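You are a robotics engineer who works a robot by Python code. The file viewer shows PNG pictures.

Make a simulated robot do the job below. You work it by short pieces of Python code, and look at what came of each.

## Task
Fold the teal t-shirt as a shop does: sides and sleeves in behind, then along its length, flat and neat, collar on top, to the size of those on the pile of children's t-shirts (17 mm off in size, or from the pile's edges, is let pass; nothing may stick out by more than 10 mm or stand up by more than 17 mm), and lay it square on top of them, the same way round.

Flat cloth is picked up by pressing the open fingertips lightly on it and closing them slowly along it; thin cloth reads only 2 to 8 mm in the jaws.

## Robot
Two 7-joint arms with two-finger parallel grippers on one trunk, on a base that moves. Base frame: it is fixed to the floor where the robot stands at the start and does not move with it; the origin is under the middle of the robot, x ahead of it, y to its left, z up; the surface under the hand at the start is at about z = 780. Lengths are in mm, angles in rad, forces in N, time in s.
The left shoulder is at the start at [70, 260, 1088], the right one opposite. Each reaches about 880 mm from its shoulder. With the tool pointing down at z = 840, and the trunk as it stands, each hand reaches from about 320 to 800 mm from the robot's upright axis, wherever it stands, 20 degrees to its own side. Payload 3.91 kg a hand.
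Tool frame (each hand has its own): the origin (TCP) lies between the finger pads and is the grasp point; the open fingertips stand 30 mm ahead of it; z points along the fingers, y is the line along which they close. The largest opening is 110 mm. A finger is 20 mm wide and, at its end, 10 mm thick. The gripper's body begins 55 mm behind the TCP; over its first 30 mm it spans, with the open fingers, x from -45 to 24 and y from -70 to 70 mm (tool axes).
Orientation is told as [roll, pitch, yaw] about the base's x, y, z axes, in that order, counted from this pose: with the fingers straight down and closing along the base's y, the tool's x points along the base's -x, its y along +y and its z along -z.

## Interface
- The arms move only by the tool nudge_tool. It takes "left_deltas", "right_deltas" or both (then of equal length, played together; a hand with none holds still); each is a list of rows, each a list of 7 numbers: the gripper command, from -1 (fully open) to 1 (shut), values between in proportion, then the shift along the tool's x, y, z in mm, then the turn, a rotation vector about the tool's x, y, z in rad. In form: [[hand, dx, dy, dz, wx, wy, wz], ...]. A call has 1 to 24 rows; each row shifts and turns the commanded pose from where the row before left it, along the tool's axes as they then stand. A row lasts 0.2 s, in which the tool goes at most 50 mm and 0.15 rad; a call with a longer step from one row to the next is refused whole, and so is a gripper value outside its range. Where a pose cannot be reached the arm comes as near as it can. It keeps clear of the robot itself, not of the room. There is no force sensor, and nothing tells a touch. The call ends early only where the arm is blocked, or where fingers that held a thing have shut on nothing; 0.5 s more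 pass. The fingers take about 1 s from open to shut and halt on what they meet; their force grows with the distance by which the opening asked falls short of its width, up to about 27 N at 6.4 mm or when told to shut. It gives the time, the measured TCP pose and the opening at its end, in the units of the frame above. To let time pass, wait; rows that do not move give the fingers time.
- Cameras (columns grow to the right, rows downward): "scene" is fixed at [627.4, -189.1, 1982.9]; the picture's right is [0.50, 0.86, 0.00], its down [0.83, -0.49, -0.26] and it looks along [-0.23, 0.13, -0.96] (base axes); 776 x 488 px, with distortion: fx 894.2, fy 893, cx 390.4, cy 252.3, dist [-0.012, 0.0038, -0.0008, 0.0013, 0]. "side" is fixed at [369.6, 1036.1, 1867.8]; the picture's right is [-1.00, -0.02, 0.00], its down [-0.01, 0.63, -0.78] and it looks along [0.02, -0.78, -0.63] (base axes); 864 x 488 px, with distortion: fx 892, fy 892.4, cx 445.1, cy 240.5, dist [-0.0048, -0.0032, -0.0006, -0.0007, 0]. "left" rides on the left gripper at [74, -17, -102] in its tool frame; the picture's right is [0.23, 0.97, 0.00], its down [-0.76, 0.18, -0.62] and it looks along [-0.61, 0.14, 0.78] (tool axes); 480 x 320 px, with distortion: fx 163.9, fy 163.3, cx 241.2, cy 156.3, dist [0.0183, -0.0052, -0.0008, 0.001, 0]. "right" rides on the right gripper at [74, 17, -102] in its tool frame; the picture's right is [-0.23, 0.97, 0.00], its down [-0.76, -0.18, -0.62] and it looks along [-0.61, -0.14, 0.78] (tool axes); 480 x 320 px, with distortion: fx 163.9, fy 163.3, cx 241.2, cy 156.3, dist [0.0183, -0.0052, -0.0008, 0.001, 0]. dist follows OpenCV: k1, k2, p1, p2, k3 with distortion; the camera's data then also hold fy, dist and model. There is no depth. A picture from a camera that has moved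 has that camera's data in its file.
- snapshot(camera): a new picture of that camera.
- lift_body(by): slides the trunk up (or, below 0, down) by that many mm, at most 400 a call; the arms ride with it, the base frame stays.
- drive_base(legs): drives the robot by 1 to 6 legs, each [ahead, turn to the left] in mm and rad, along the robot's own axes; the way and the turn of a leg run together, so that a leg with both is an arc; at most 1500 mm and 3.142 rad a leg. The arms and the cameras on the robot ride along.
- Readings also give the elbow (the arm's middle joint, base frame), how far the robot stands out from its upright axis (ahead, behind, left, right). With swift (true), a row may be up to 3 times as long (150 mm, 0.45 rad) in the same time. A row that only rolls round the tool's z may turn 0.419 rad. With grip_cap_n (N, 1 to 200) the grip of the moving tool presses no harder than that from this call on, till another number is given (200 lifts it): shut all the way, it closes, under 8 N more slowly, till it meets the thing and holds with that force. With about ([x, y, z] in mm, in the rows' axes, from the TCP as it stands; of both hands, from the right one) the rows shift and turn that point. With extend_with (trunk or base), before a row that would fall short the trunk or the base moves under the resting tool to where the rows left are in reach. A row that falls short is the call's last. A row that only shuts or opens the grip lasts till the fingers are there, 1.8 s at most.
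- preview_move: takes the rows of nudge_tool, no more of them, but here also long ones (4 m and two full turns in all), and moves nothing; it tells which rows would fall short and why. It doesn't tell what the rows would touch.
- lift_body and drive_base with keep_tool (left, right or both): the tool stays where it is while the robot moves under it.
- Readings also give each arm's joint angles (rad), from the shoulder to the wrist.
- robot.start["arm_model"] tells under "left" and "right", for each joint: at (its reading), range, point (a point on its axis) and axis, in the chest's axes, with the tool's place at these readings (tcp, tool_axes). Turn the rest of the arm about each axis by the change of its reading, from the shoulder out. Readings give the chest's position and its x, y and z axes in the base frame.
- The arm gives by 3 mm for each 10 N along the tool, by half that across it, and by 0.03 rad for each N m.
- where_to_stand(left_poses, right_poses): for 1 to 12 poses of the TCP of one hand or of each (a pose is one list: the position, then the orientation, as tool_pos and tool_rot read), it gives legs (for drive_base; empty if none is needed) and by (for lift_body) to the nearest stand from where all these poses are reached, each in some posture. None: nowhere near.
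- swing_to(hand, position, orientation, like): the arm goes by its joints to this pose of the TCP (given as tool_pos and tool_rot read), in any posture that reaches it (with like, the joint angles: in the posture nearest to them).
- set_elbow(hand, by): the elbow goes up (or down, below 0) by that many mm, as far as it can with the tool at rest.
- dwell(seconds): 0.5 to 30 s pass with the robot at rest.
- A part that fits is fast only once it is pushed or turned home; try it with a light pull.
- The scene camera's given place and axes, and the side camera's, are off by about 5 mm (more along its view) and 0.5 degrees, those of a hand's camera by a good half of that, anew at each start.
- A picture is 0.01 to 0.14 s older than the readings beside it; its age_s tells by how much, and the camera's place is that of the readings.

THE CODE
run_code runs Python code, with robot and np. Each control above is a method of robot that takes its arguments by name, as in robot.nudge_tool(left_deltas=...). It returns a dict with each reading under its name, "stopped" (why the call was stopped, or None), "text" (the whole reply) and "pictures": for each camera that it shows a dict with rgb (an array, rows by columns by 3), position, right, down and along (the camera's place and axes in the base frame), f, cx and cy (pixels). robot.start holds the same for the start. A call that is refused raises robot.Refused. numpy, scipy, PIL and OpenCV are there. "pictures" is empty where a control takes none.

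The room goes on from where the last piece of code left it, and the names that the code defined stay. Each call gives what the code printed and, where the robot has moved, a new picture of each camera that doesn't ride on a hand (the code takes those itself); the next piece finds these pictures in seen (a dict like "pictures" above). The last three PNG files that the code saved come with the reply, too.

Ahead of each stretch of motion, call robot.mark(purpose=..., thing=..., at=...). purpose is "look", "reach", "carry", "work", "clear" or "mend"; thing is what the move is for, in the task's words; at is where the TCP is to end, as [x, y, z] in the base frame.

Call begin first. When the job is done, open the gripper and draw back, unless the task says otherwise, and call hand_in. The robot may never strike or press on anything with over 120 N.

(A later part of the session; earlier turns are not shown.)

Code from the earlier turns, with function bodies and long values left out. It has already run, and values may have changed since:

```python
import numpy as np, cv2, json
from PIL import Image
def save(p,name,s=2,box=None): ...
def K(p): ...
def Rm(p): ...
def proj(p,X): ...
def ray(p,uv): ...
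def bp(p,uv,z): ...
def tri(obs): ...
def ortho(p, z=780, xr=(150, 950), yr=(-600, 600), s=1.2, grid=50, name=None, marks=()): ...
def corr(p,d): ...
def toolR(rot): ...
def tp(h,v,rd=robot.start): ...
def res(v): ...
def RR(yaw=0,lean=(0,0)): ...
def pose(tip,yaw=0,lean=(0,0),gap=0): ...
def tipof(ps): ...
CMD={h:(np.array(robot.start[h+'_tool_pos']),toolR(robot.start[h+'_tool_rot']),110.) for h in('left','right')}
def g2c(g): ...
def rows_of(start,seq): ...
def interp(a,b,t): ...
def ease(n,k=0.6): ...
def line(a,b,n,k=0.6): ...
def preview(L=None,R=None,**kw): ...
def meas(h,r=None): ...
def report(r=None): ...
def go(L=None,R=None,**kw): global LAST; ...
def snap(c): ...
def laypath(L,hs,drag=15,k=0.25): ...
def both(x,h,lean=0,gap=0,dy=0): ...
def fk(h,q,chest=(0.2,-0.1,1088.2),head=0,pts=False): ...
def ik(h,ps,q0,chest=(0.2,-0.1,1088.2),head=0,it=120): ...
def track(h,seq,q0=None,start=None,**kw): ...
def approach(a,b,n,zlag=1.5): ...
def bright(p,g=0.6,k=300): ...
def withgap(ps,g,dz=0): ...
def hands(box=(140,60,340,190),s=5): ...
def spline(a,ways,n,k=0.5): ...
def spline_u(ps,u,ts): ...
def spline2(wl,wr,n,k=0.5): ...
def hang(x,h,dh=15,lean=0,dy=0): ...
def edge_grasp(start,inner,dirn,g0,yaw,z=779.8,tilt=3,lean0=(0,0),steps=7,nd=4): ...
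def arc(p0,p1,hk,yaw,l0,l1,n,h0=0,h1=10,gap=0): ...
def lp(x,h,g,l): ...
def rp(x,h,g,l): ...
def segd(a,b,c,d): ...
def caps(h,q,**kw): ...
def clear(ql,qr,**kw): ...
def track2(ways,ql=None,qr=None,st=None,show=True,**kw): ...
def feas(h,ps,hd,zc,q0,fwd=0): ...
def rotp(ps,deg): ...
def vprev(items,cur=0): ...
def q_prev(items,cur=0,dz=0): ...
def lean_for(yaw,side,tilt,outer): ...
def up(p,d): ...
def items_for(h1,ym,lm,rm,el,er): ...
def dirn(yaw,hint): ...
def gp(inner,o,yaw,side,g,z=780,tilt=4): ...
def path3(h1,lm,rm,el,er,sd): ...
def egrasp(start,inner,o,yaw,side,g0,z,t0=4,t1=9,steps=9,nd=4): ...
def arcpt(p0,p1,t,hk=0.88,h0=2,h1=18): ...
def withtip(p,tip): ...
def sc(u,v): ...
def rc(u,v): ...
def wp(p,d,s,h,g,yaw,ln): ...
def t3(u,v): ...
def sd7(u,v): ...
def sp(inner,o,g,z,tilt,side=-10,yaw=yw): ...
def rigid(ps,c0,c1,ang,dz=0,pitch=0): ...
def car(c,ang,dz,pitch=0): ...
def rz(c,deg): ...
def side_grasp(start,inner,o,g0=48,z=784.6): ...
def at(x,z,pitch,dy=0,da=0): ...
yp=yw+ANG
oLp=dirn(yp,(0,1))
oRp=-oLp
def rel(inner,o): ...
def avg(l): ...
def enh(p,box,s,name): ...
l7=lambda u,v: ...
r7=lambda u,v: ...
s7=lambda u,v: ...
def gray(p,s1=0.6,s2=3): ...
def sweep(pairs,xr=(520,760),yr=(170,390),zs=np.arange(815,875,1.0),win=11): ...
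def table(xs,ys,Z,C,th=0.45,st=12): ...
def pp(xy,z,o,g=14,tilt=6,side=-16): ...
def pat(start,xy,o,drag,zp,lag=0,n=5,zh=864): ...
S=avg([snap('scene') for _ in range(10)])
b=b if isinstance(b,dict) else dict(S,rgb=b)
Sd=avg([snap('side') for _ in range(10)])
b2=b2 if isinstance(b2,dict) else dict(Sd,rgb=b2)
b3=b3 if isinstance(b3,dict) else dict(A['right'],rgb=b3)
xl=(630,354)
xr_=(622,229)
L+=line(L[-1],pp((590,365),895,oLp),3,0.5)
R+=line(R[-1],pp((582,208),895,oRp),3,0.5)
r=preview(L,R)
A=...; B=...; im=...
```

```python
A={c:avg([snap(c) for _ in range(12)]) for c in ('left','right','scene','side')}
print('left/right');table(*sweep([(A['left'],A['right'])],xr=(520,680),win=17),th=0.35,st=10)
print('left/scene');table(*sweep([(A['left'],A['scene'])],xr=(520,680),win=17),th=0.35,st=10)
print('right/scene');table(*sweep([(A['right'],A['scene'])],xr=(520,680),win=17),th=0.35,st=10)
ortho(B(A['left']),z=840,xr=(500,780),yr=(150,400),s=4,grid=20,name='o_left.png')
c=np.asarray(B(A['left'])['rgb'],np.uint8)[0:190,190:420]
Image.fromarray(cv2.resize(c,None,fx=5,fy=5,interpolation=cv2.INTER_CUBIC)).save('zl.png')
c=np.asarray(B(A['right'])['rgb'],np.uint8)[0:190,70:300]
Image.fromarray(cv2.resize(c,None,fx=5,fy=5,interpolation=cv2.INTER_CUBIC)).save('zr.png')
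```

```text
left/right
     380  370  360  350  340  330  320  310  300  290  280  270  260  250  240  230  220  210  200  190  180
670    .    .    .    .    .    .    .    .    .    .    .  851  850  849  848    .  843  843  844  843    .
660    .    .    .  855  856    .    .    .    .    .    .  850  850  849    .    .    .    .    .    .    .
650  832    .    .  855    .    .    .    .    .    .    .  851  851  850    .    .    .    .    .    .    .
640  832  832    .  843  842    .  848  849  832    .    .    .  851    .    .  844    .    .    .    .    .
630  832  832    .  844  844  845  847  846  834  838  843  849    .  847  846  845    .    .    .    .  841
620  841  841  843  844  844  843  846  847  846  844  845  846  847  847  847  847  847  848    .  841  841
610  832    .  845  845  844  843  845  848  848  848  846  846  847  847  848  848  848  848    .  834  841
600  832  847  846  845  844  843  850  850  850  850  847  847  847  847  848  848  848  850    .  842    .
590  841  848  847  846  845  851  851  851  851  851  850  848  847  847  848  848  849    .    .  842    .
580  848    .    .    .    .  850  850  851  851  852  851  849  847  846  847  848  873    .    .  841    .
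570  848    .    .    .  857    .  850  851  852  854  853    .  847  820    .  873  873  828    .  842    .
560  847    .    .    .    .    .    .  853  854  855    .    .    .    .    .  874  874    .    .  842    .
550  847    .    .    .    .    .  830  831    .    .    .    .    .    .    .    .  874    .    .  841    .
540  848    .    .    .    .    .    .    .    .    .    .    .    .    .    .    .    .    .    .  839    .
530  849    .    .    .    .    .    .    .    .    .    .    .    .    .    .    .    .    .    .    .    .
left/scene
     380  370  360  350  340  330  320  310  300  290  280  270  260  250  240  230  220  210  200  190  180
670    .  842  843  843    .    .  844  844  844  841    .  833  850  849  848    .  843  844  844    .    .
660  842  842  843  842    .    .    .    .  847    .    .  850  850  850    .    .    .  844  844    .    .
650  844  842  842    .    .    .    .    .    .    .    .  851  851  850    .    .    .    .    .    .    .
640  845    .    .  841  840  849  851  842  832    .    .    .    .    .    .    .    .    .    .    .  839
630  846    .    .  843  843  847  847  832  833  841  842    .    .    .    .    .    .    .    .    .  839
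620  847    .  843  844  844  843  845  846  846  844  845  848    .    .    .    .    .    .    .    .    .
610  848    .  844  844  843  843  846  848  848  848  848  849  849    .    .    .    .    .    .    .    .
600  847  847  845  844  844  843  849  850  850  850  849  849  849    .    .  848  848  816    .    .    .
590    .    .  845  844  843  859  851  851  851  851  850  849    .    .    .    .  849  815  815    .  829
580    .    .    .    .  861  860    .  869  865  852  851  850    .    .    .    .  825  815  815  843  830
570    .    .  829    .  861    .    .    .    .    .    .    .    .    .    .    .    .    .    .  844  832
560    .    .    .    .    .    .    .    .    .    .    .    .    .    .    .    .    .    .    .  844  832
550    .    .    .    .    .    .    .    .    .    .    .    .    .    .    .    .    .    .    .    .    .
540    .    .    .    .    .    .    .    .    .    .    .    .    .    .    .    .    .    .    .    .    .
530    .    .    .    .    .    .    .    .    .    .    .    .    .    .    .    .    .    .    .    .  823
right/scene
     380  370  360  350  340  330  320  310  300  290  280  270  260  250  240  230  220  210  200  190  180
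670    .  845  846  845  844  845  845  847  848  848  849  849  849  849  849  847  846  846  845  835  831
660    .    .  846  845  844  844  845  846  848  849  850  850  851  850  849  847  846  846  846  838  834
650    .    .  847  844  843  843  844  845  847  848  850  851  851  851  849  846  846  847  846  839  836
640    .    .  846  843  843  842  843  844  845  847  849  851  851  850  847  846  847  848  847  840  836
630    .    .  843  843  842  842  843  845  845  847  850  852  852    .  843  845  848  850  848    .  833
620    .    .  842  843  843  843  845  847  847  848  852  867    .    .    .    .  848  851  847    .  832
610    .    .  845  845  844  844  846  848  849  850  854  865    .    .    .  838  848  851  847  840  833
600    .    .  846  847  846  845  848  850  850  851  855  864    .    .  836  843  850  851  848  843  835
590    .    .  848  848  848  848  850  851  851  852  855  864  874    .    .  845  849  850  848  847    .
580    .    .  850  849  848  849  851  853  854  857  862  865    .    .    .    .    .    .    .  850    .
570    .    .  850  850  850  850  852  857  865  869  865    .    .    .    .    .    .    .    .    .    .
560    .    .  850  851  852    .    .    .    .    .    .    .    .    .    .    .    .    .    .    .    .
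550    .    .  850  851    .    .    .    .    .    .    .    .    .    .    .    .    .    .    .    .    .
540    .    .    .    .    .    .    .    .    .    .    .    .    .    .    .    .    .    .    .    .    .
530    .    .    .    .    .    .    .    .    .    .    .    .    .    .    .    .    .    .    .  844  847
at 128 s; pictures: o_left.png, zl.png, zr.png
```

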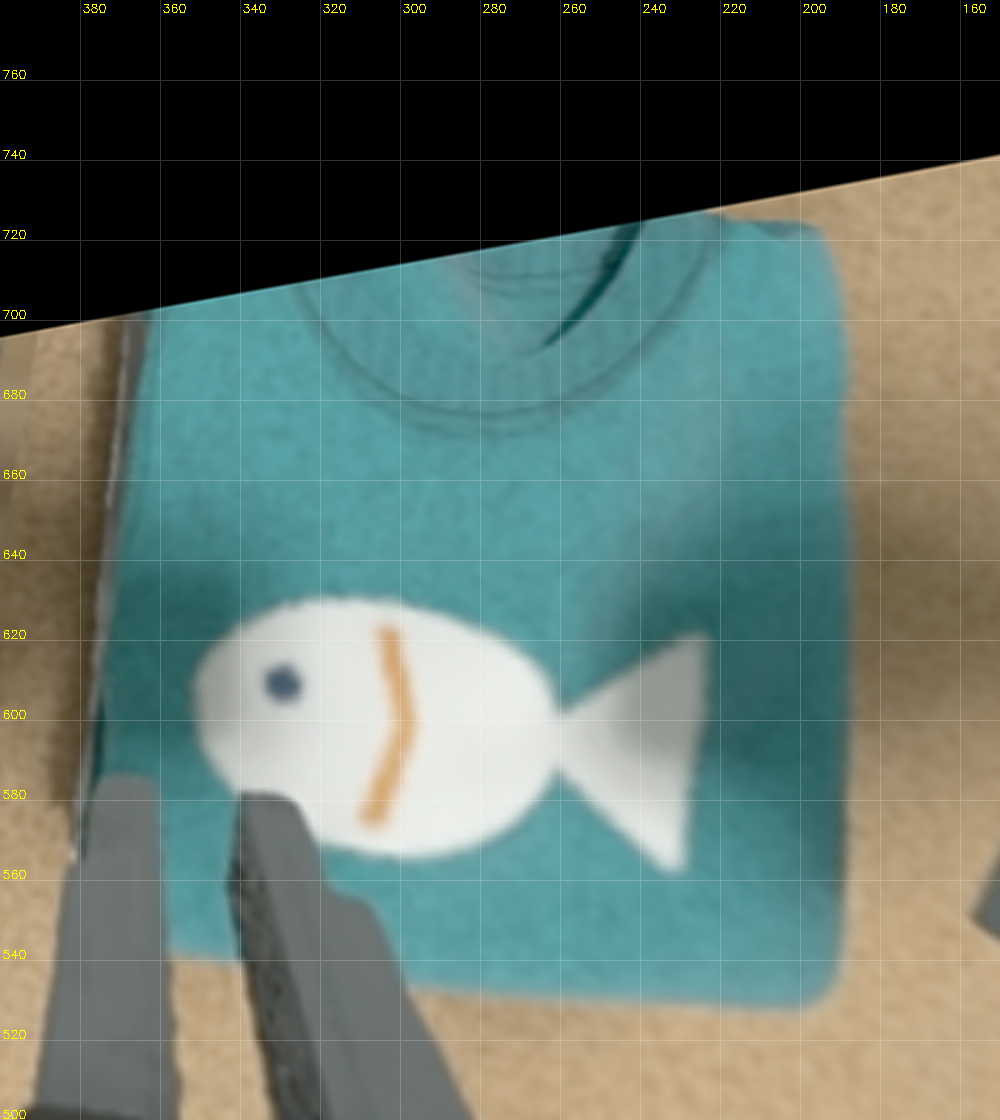

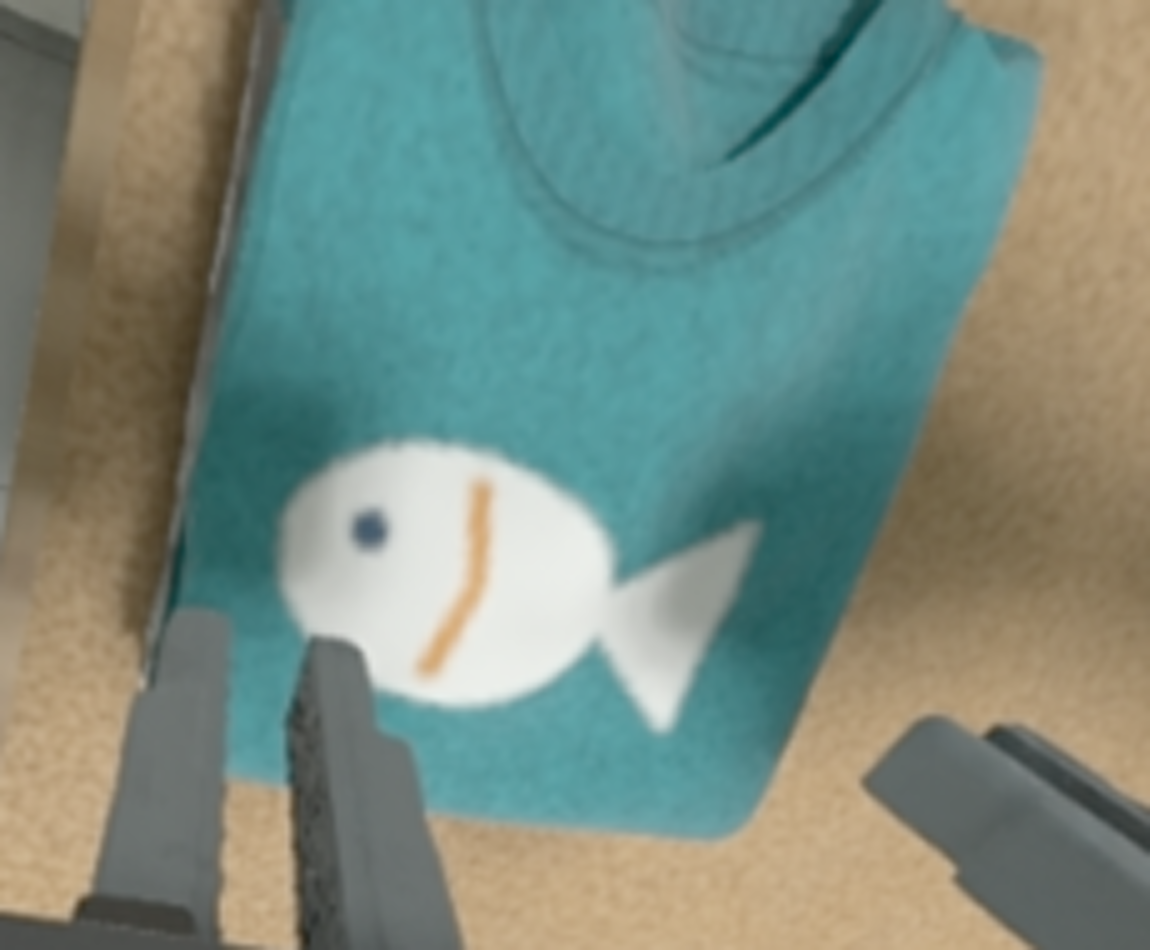

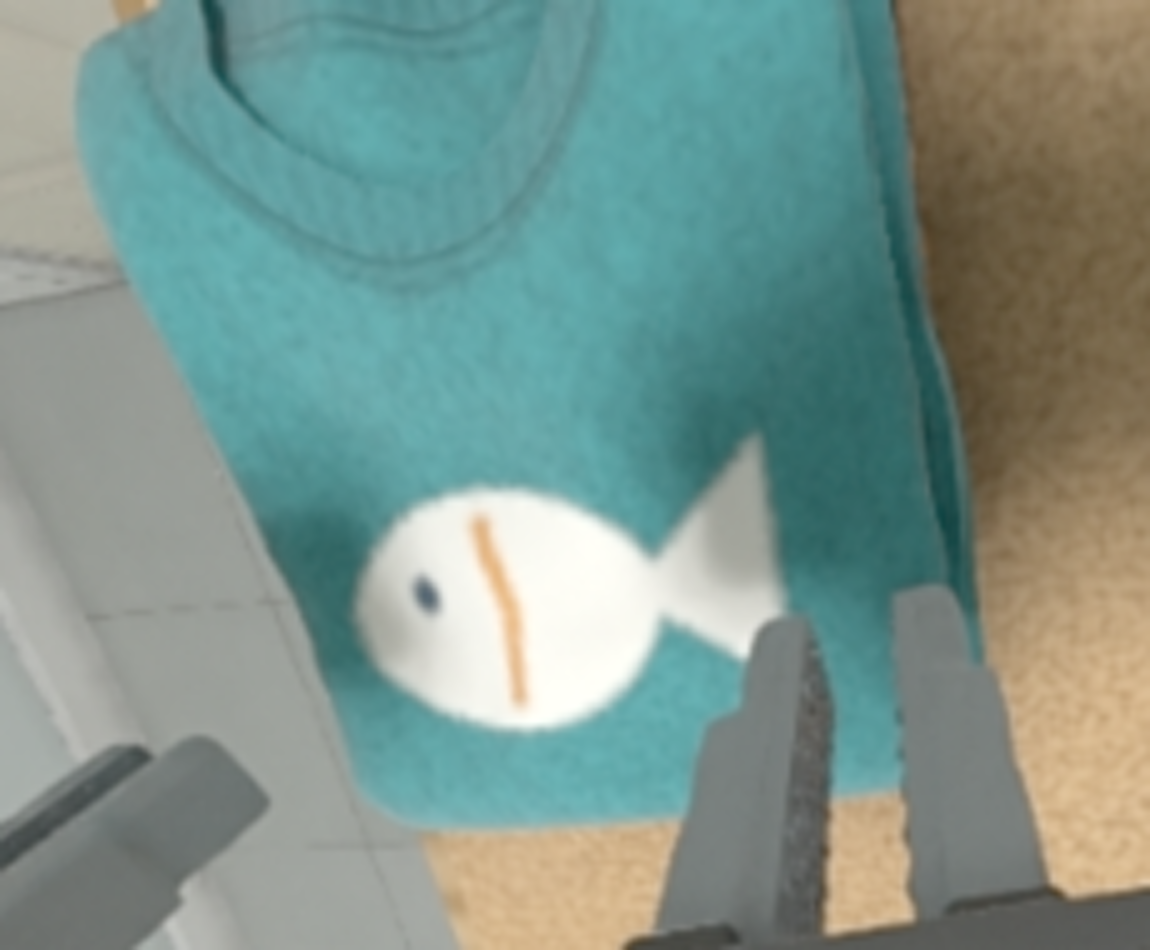

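```python
xy=(566,304)
def pl(z,xy=xy,g=30): return pose([xy[0],xy[1],z],yp,lean_for(yp,-10,0,oLp),g)
L=line(CMD['left'],pl(868),5,0.5)+[pl(852),pl(840),pl(834),pl(833),pl(833),pl(840),pl(853),pl(870)]
L+=line(L[-1],pl(900,(556,318),45),2,0.5)
endR=pose([470,10,975],yp,lean_for(yp,-6,0,oRp),110)
R=line(CMD['right'],endR,10,0.6); R+=[R[-1]]*(len(L)-len(R))
print([np.round(tipof(p)).tolist() for p in R[:6]],[np.round(tipof(p)).tolist() for p in L[:6]])
r=preview(L,R)
if 'every row is in reach' in r['text']:
    robot.mark(purpose='work',thing='teal t-shirt (press its fold flat)',at=[float(v) for v in pl(833)[0]])
    go(L,R)
    A={c:avg([snap(c) for _ in range(10)]) for c in ('left','scene','side')}
    ortho(B(A['left']),z=845,xr=(500,780),yr=(150,400),s=4,grid=20,name='o_left.png')
    ortho(B(A['scene']),z=838,xr=(500,780),yr=(150,400),s=4,grid=20,name='o_scene.png')
    print('left/scene');table(*sweep([(A['left'],A['scene'])],xr=(520,680),win=17),th=0.35,st=10)
```

```text
[[576.0, 197.0, 900.0], [566.0, 180.0, 906.0], [554.0, 159.0, 915.0], [540.0, 135.0, 925.0], [526.0, 109.0, 935.0], [512.0, 83.0, 945.0]] [[586.0, 356.0, 891.0], [581.0, 342.0, 885.0], [575.0, 327.0, 878.0], [570.0, 313.0, 872.0], [566.0, 304.0, 868.0], [566.0, 304.0, 852.0]]
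every row is in reach
left tip [556.4 317.2 900.4] err [ 0.5 -0.7  0.5] rot err [-0.003  0.002 -0.   ] gap 45.5 q [1.965, 0.295, -1.948, 1.452, -1.229, 0.284, -0.766] elbow [302.0, 446.0, 1220.0]
right tip [471.8   9.3 976.4] err [ 1.7 -0.7  1.4] rot err [-0.002 -0.002  0.007] gap 109.9 q [2.295, 0.29, -1.911, 2.046, -1.206, 0.469, 0.518] elbow [436.0, -226.0, 1326.0]
t 131.4 stopped None chest [0.4, 0.1, 1088.1]
left/scene
     380  370  360  350  340  330  320  310  300  290  280  270  260  250  240  230  220  210  200  190  180
670    .    .    .    .    .    .    .    .    .  826  831    .    .    .    .    .    .    .    .    .    .
660    .    .    .    .    .    .    .    .    .    .    .    .    .    .    .    .    .    .    .    .    .
650    .    .    .    .    .    .    .    .    .    .    .    .    .    .    .    .    .    .    .    .  818
640    .    .    .    .    .  816  816  833  835    .    .    .    .    .    .  844    .    .    .    .    .
630    .    .    .  842  852  855  822  828  840  841  843  849    .    .  846  845    .    .    .    .    .
620    .    .  843  845  847  844  844  846  845  843  844  846  848  848  848  849  849    .    .    .  818
610    .    .  843  845  844  843  846  847  847  846  846  846  847  849  850  849  849    .    .    .    .
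600    .    .  844  844  842  843  847  849  849  849  847  847  847  849  850  850  849    .    .    .    .
590    .    .  846  841  839  843  848  849  849  850  849  848  846  847  849  849  849    .    .    .    .
580  817    .  849  834  834  827  847  848  849  851  850  848  845  846  848  849    .    .    .    .    .
570    .    .    .    .  829  824    .    .  851  852  851  847  845  845  848  849    .    .  844    .    .
560    .    .    .    .    .    .    .    .  858  856    .    .  845  846  847  849    .    .  844    .    .
550    .    .    .    .    .    .    .    .    .    .    .    .    .    .  849  850    .    .    .    .    .
540    .    .    .    .    .    .    .    .    .    .    .    .    .    .    .    .    .    .    .    .    .
530    .  823  824  824    .    .    .    .    .    .    .    .    .    .    .    .    .    .    .    .    .
at 131 s; pictures: scene, side, o_left.png, o_scene.png
```

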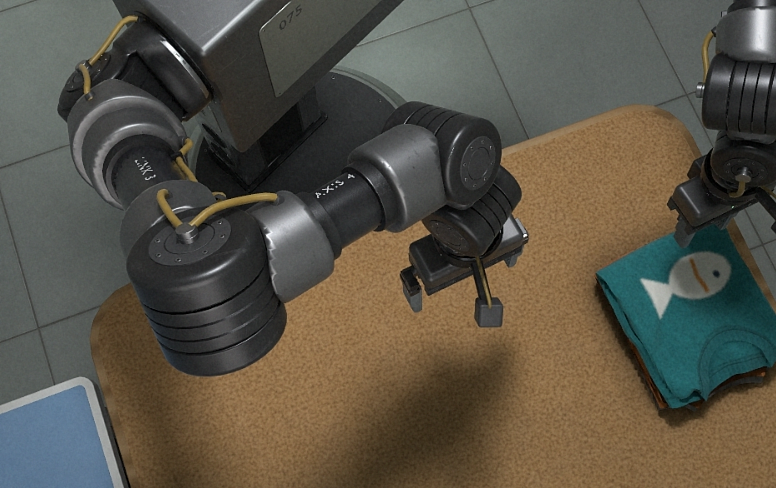

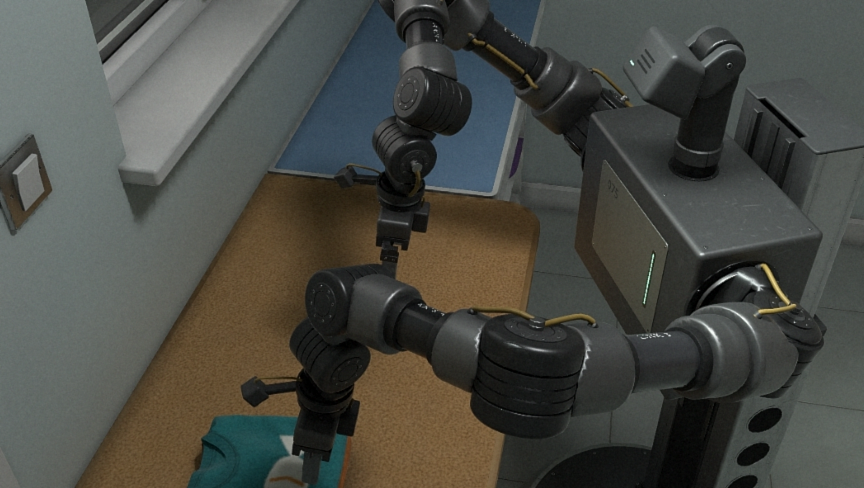

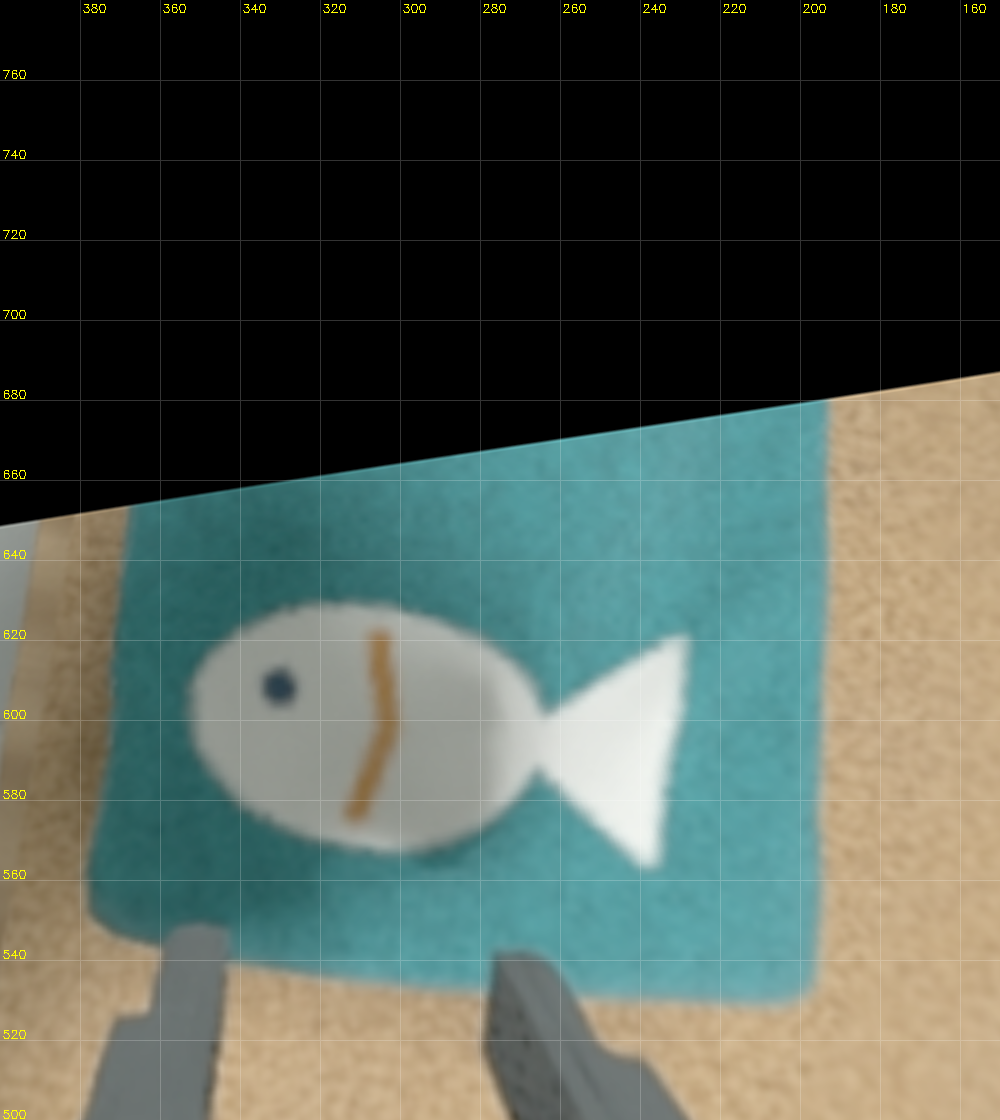

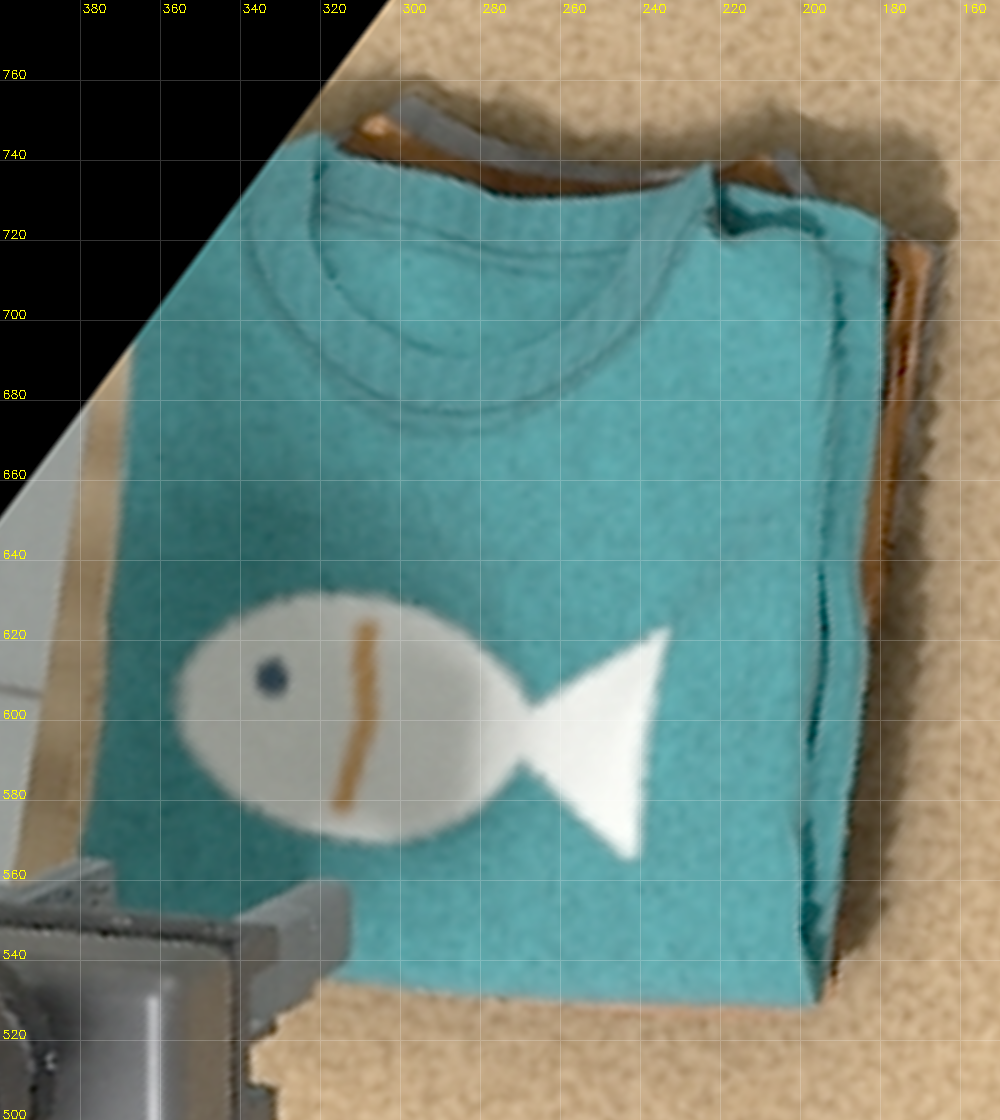

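```python
endL=pose([400,390,985],yp,lean_for(yp,-6,0,oLp),110)
L=line(CMD['left'],endL,8,0.6)
r=preview(L)
if 'every row is in reach' in r['text']:
    robot.mark(purpose='clear',thing='teal t-shirt',at=[float(v) for v in endL[0]])
    go(L)
    A={c:avg([snap(c) for _ in range(10)]) for c in ('scene','side')}
    ortho(B(A['scene']),z=838,xr=(500,780),yr=(150,400),s=4,grid=20,name='o_scene.png')
    c=np.asarray(B(A['side'])['rgb'],np.uint8)[390:488,170:380]
    Image.fromarray(cv2.resize(c,None,fx=6,fy=6,interpolation=cv2.INTER_CUBIC)).save('zs.png')
    c=np.asarray(B(A['scene'])['rgb'],np.uint8)[200:430,570:776]
    Image.fromarray(cv2.resize(c,None,fx=5,fy=5,interpolation=cv2.INTER_CUBIC)).save('zsc.png')
    print('side/scene');table(*sweep([(A['side'],A['scene'])],win=17),th=0.35,st=12)
```

```text
every row is in reach
left tip [400.1 390.4 986. ] err [0.  0.6 1. ] rot err [-0.007 -0.003  0.001] gap 109.9 q [2.335, 0.637, -2.054, 1.979, -1.258, 0.469, -0.641] elbow [168.0, 532.0, 1299.0]
right tip [471.3   9.4 976.7] err [ 1.2 -0.6  1.7] rot err [-0.002 -0.003  0.007] gap 109.9 q [2.297, 0.29, -1.909, 2.046, -1.206, 0.471, 0.518] elbow [436.0, -226.0, 1326.0]
t 133.5 stopped None chest [-0.2, 0.2, 1087.6]
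side/scene
     380  368  356  344  332  320  308  296  284  272  260  248  236  224  212  200  188  176
750    .    .    .    .    .    .    .    .    .    .    .    .    .    .    .    .    .    .
738    .    .    .    .    .    .    .    .    .  827  822    .    .    .    .    .    .    .
726    .    .    .    .    .  841  841    .    .  829  824  824    .    .  839  840    .    .
714    .    .    .    .    .    .    .  842    .    .    .  823  823  847  847  839    .    .
702    .    .    .    .    .    .    .  842    .    .  841    .  846  846  847    .  827    .
690    .    .    .    .    .    .    .    .    .    .  845  847  846  845  844    .  839    .
678    .    .    .    .    .    .  846  846  846  847  850  849  848  844  844    .    .    .
666    .    .    .    .    .    .  847  848  848  850  851  850    .  844  844    .    .    .
654    .    .    .    .    .    .  847  848  849  851  851  850    .  844  844    .    .  822
642    .    .    .    .    .    .    .  844  847  851  851    .  845  845  845  850    .  822
630    .    .    .    .    .    .  844  844  846  850  850  846  845  846  850    .    .  821
618    .    .    .    .    .  833  833  847  847  848  848  847  848  849  850  816  822  821
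606    .    .    .  874  874  833  833  849  848  847  847  848  850  849  850    .    .  822
594    .    .    .  874    .    .  849  849  848  847  847  848  849  849  815    .  824  824
582    .    .    .    .    .    .  848  849  848  847  846  847  848  849  852    .    .    .
570    .    .    .    .    .    .  847  845  850  845  846  847  848  850  852    .    .    .
558    .    .    .    .    .    .    .  844  843  844  845  846  849  850  851  852  844    .
546    .    .    .    .    .    .    .  843  843  844  845  846  849  850  851    .    .    .
534    .    .    .    .    .    .    .    .  829  844  845  827  821  850  850    .    .    .
522    .    .    .    .    .    .    .    .  834    .  826  826  828  842    .    .    .    .
at 133 s; pictures: scene, side, o_scene.png, zs.png, zsc.png
```

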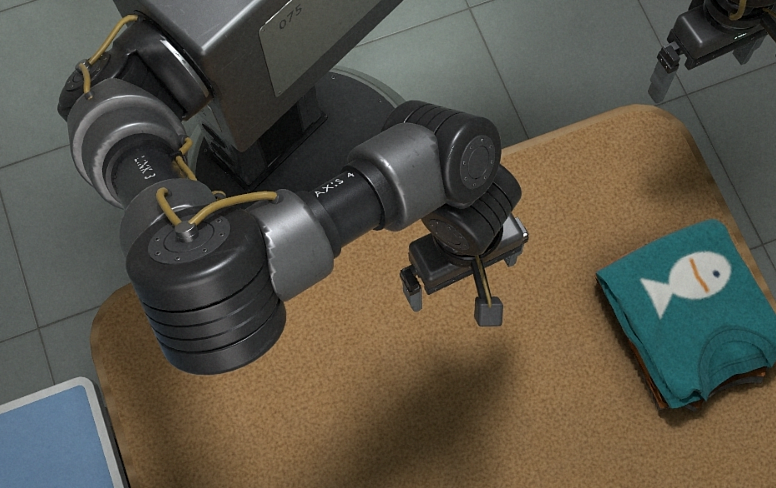

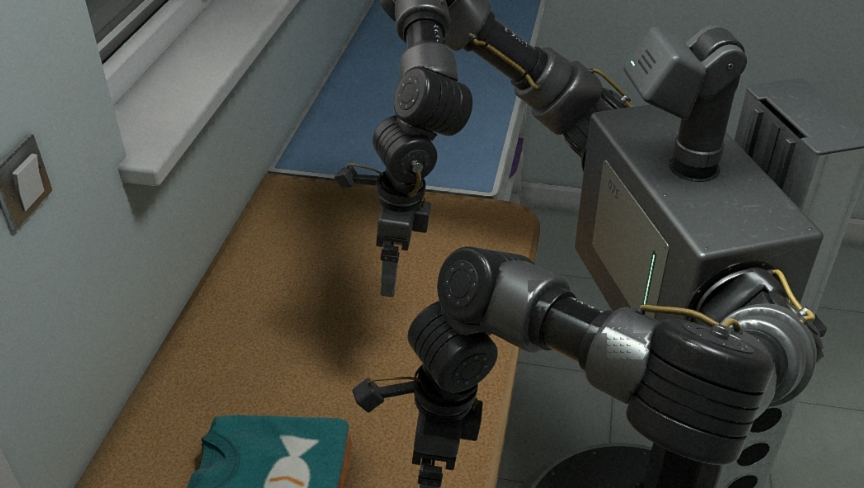

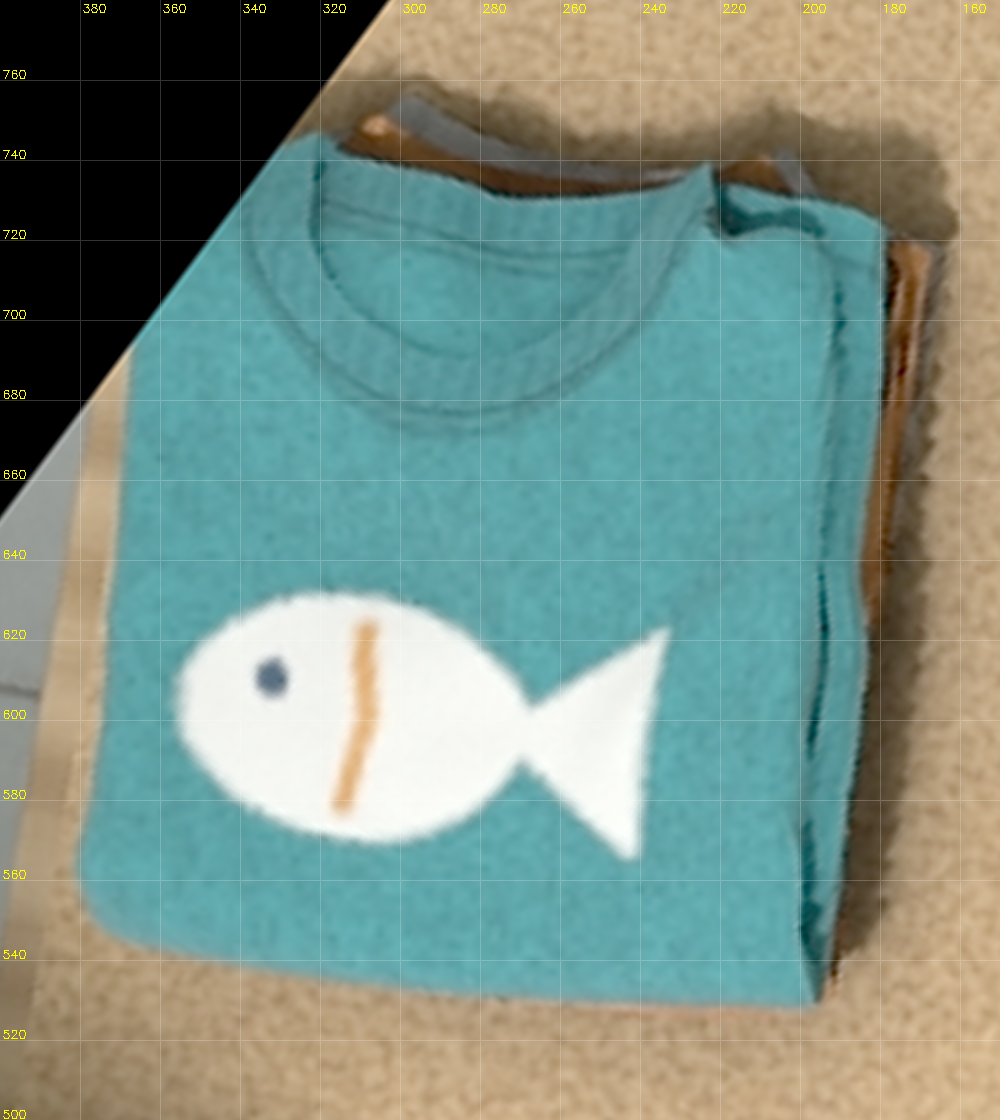

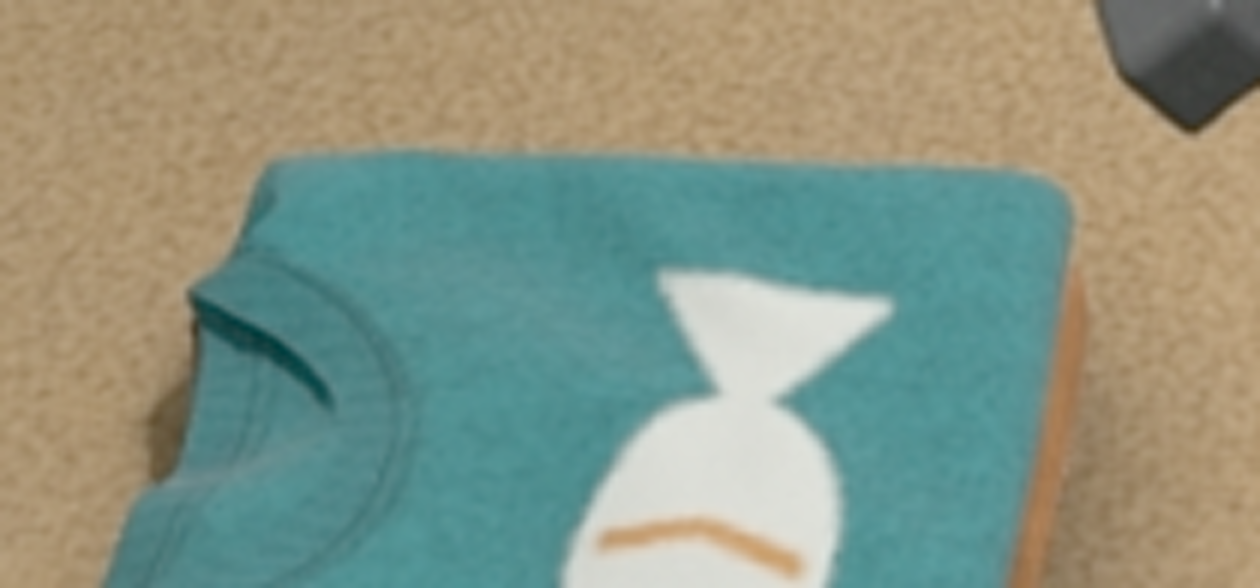

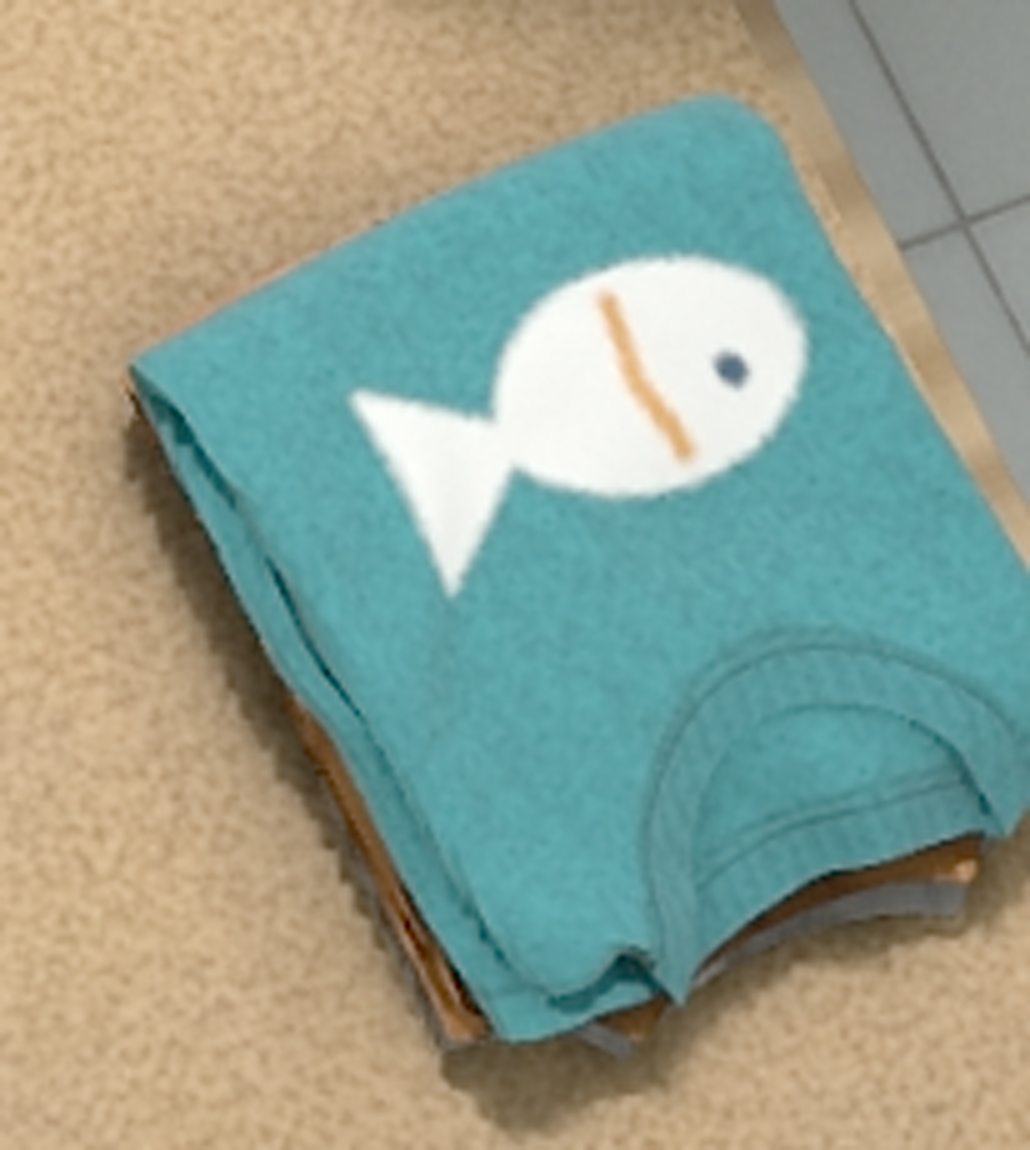

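Request:
hand_in()

```text
Handed in.
```

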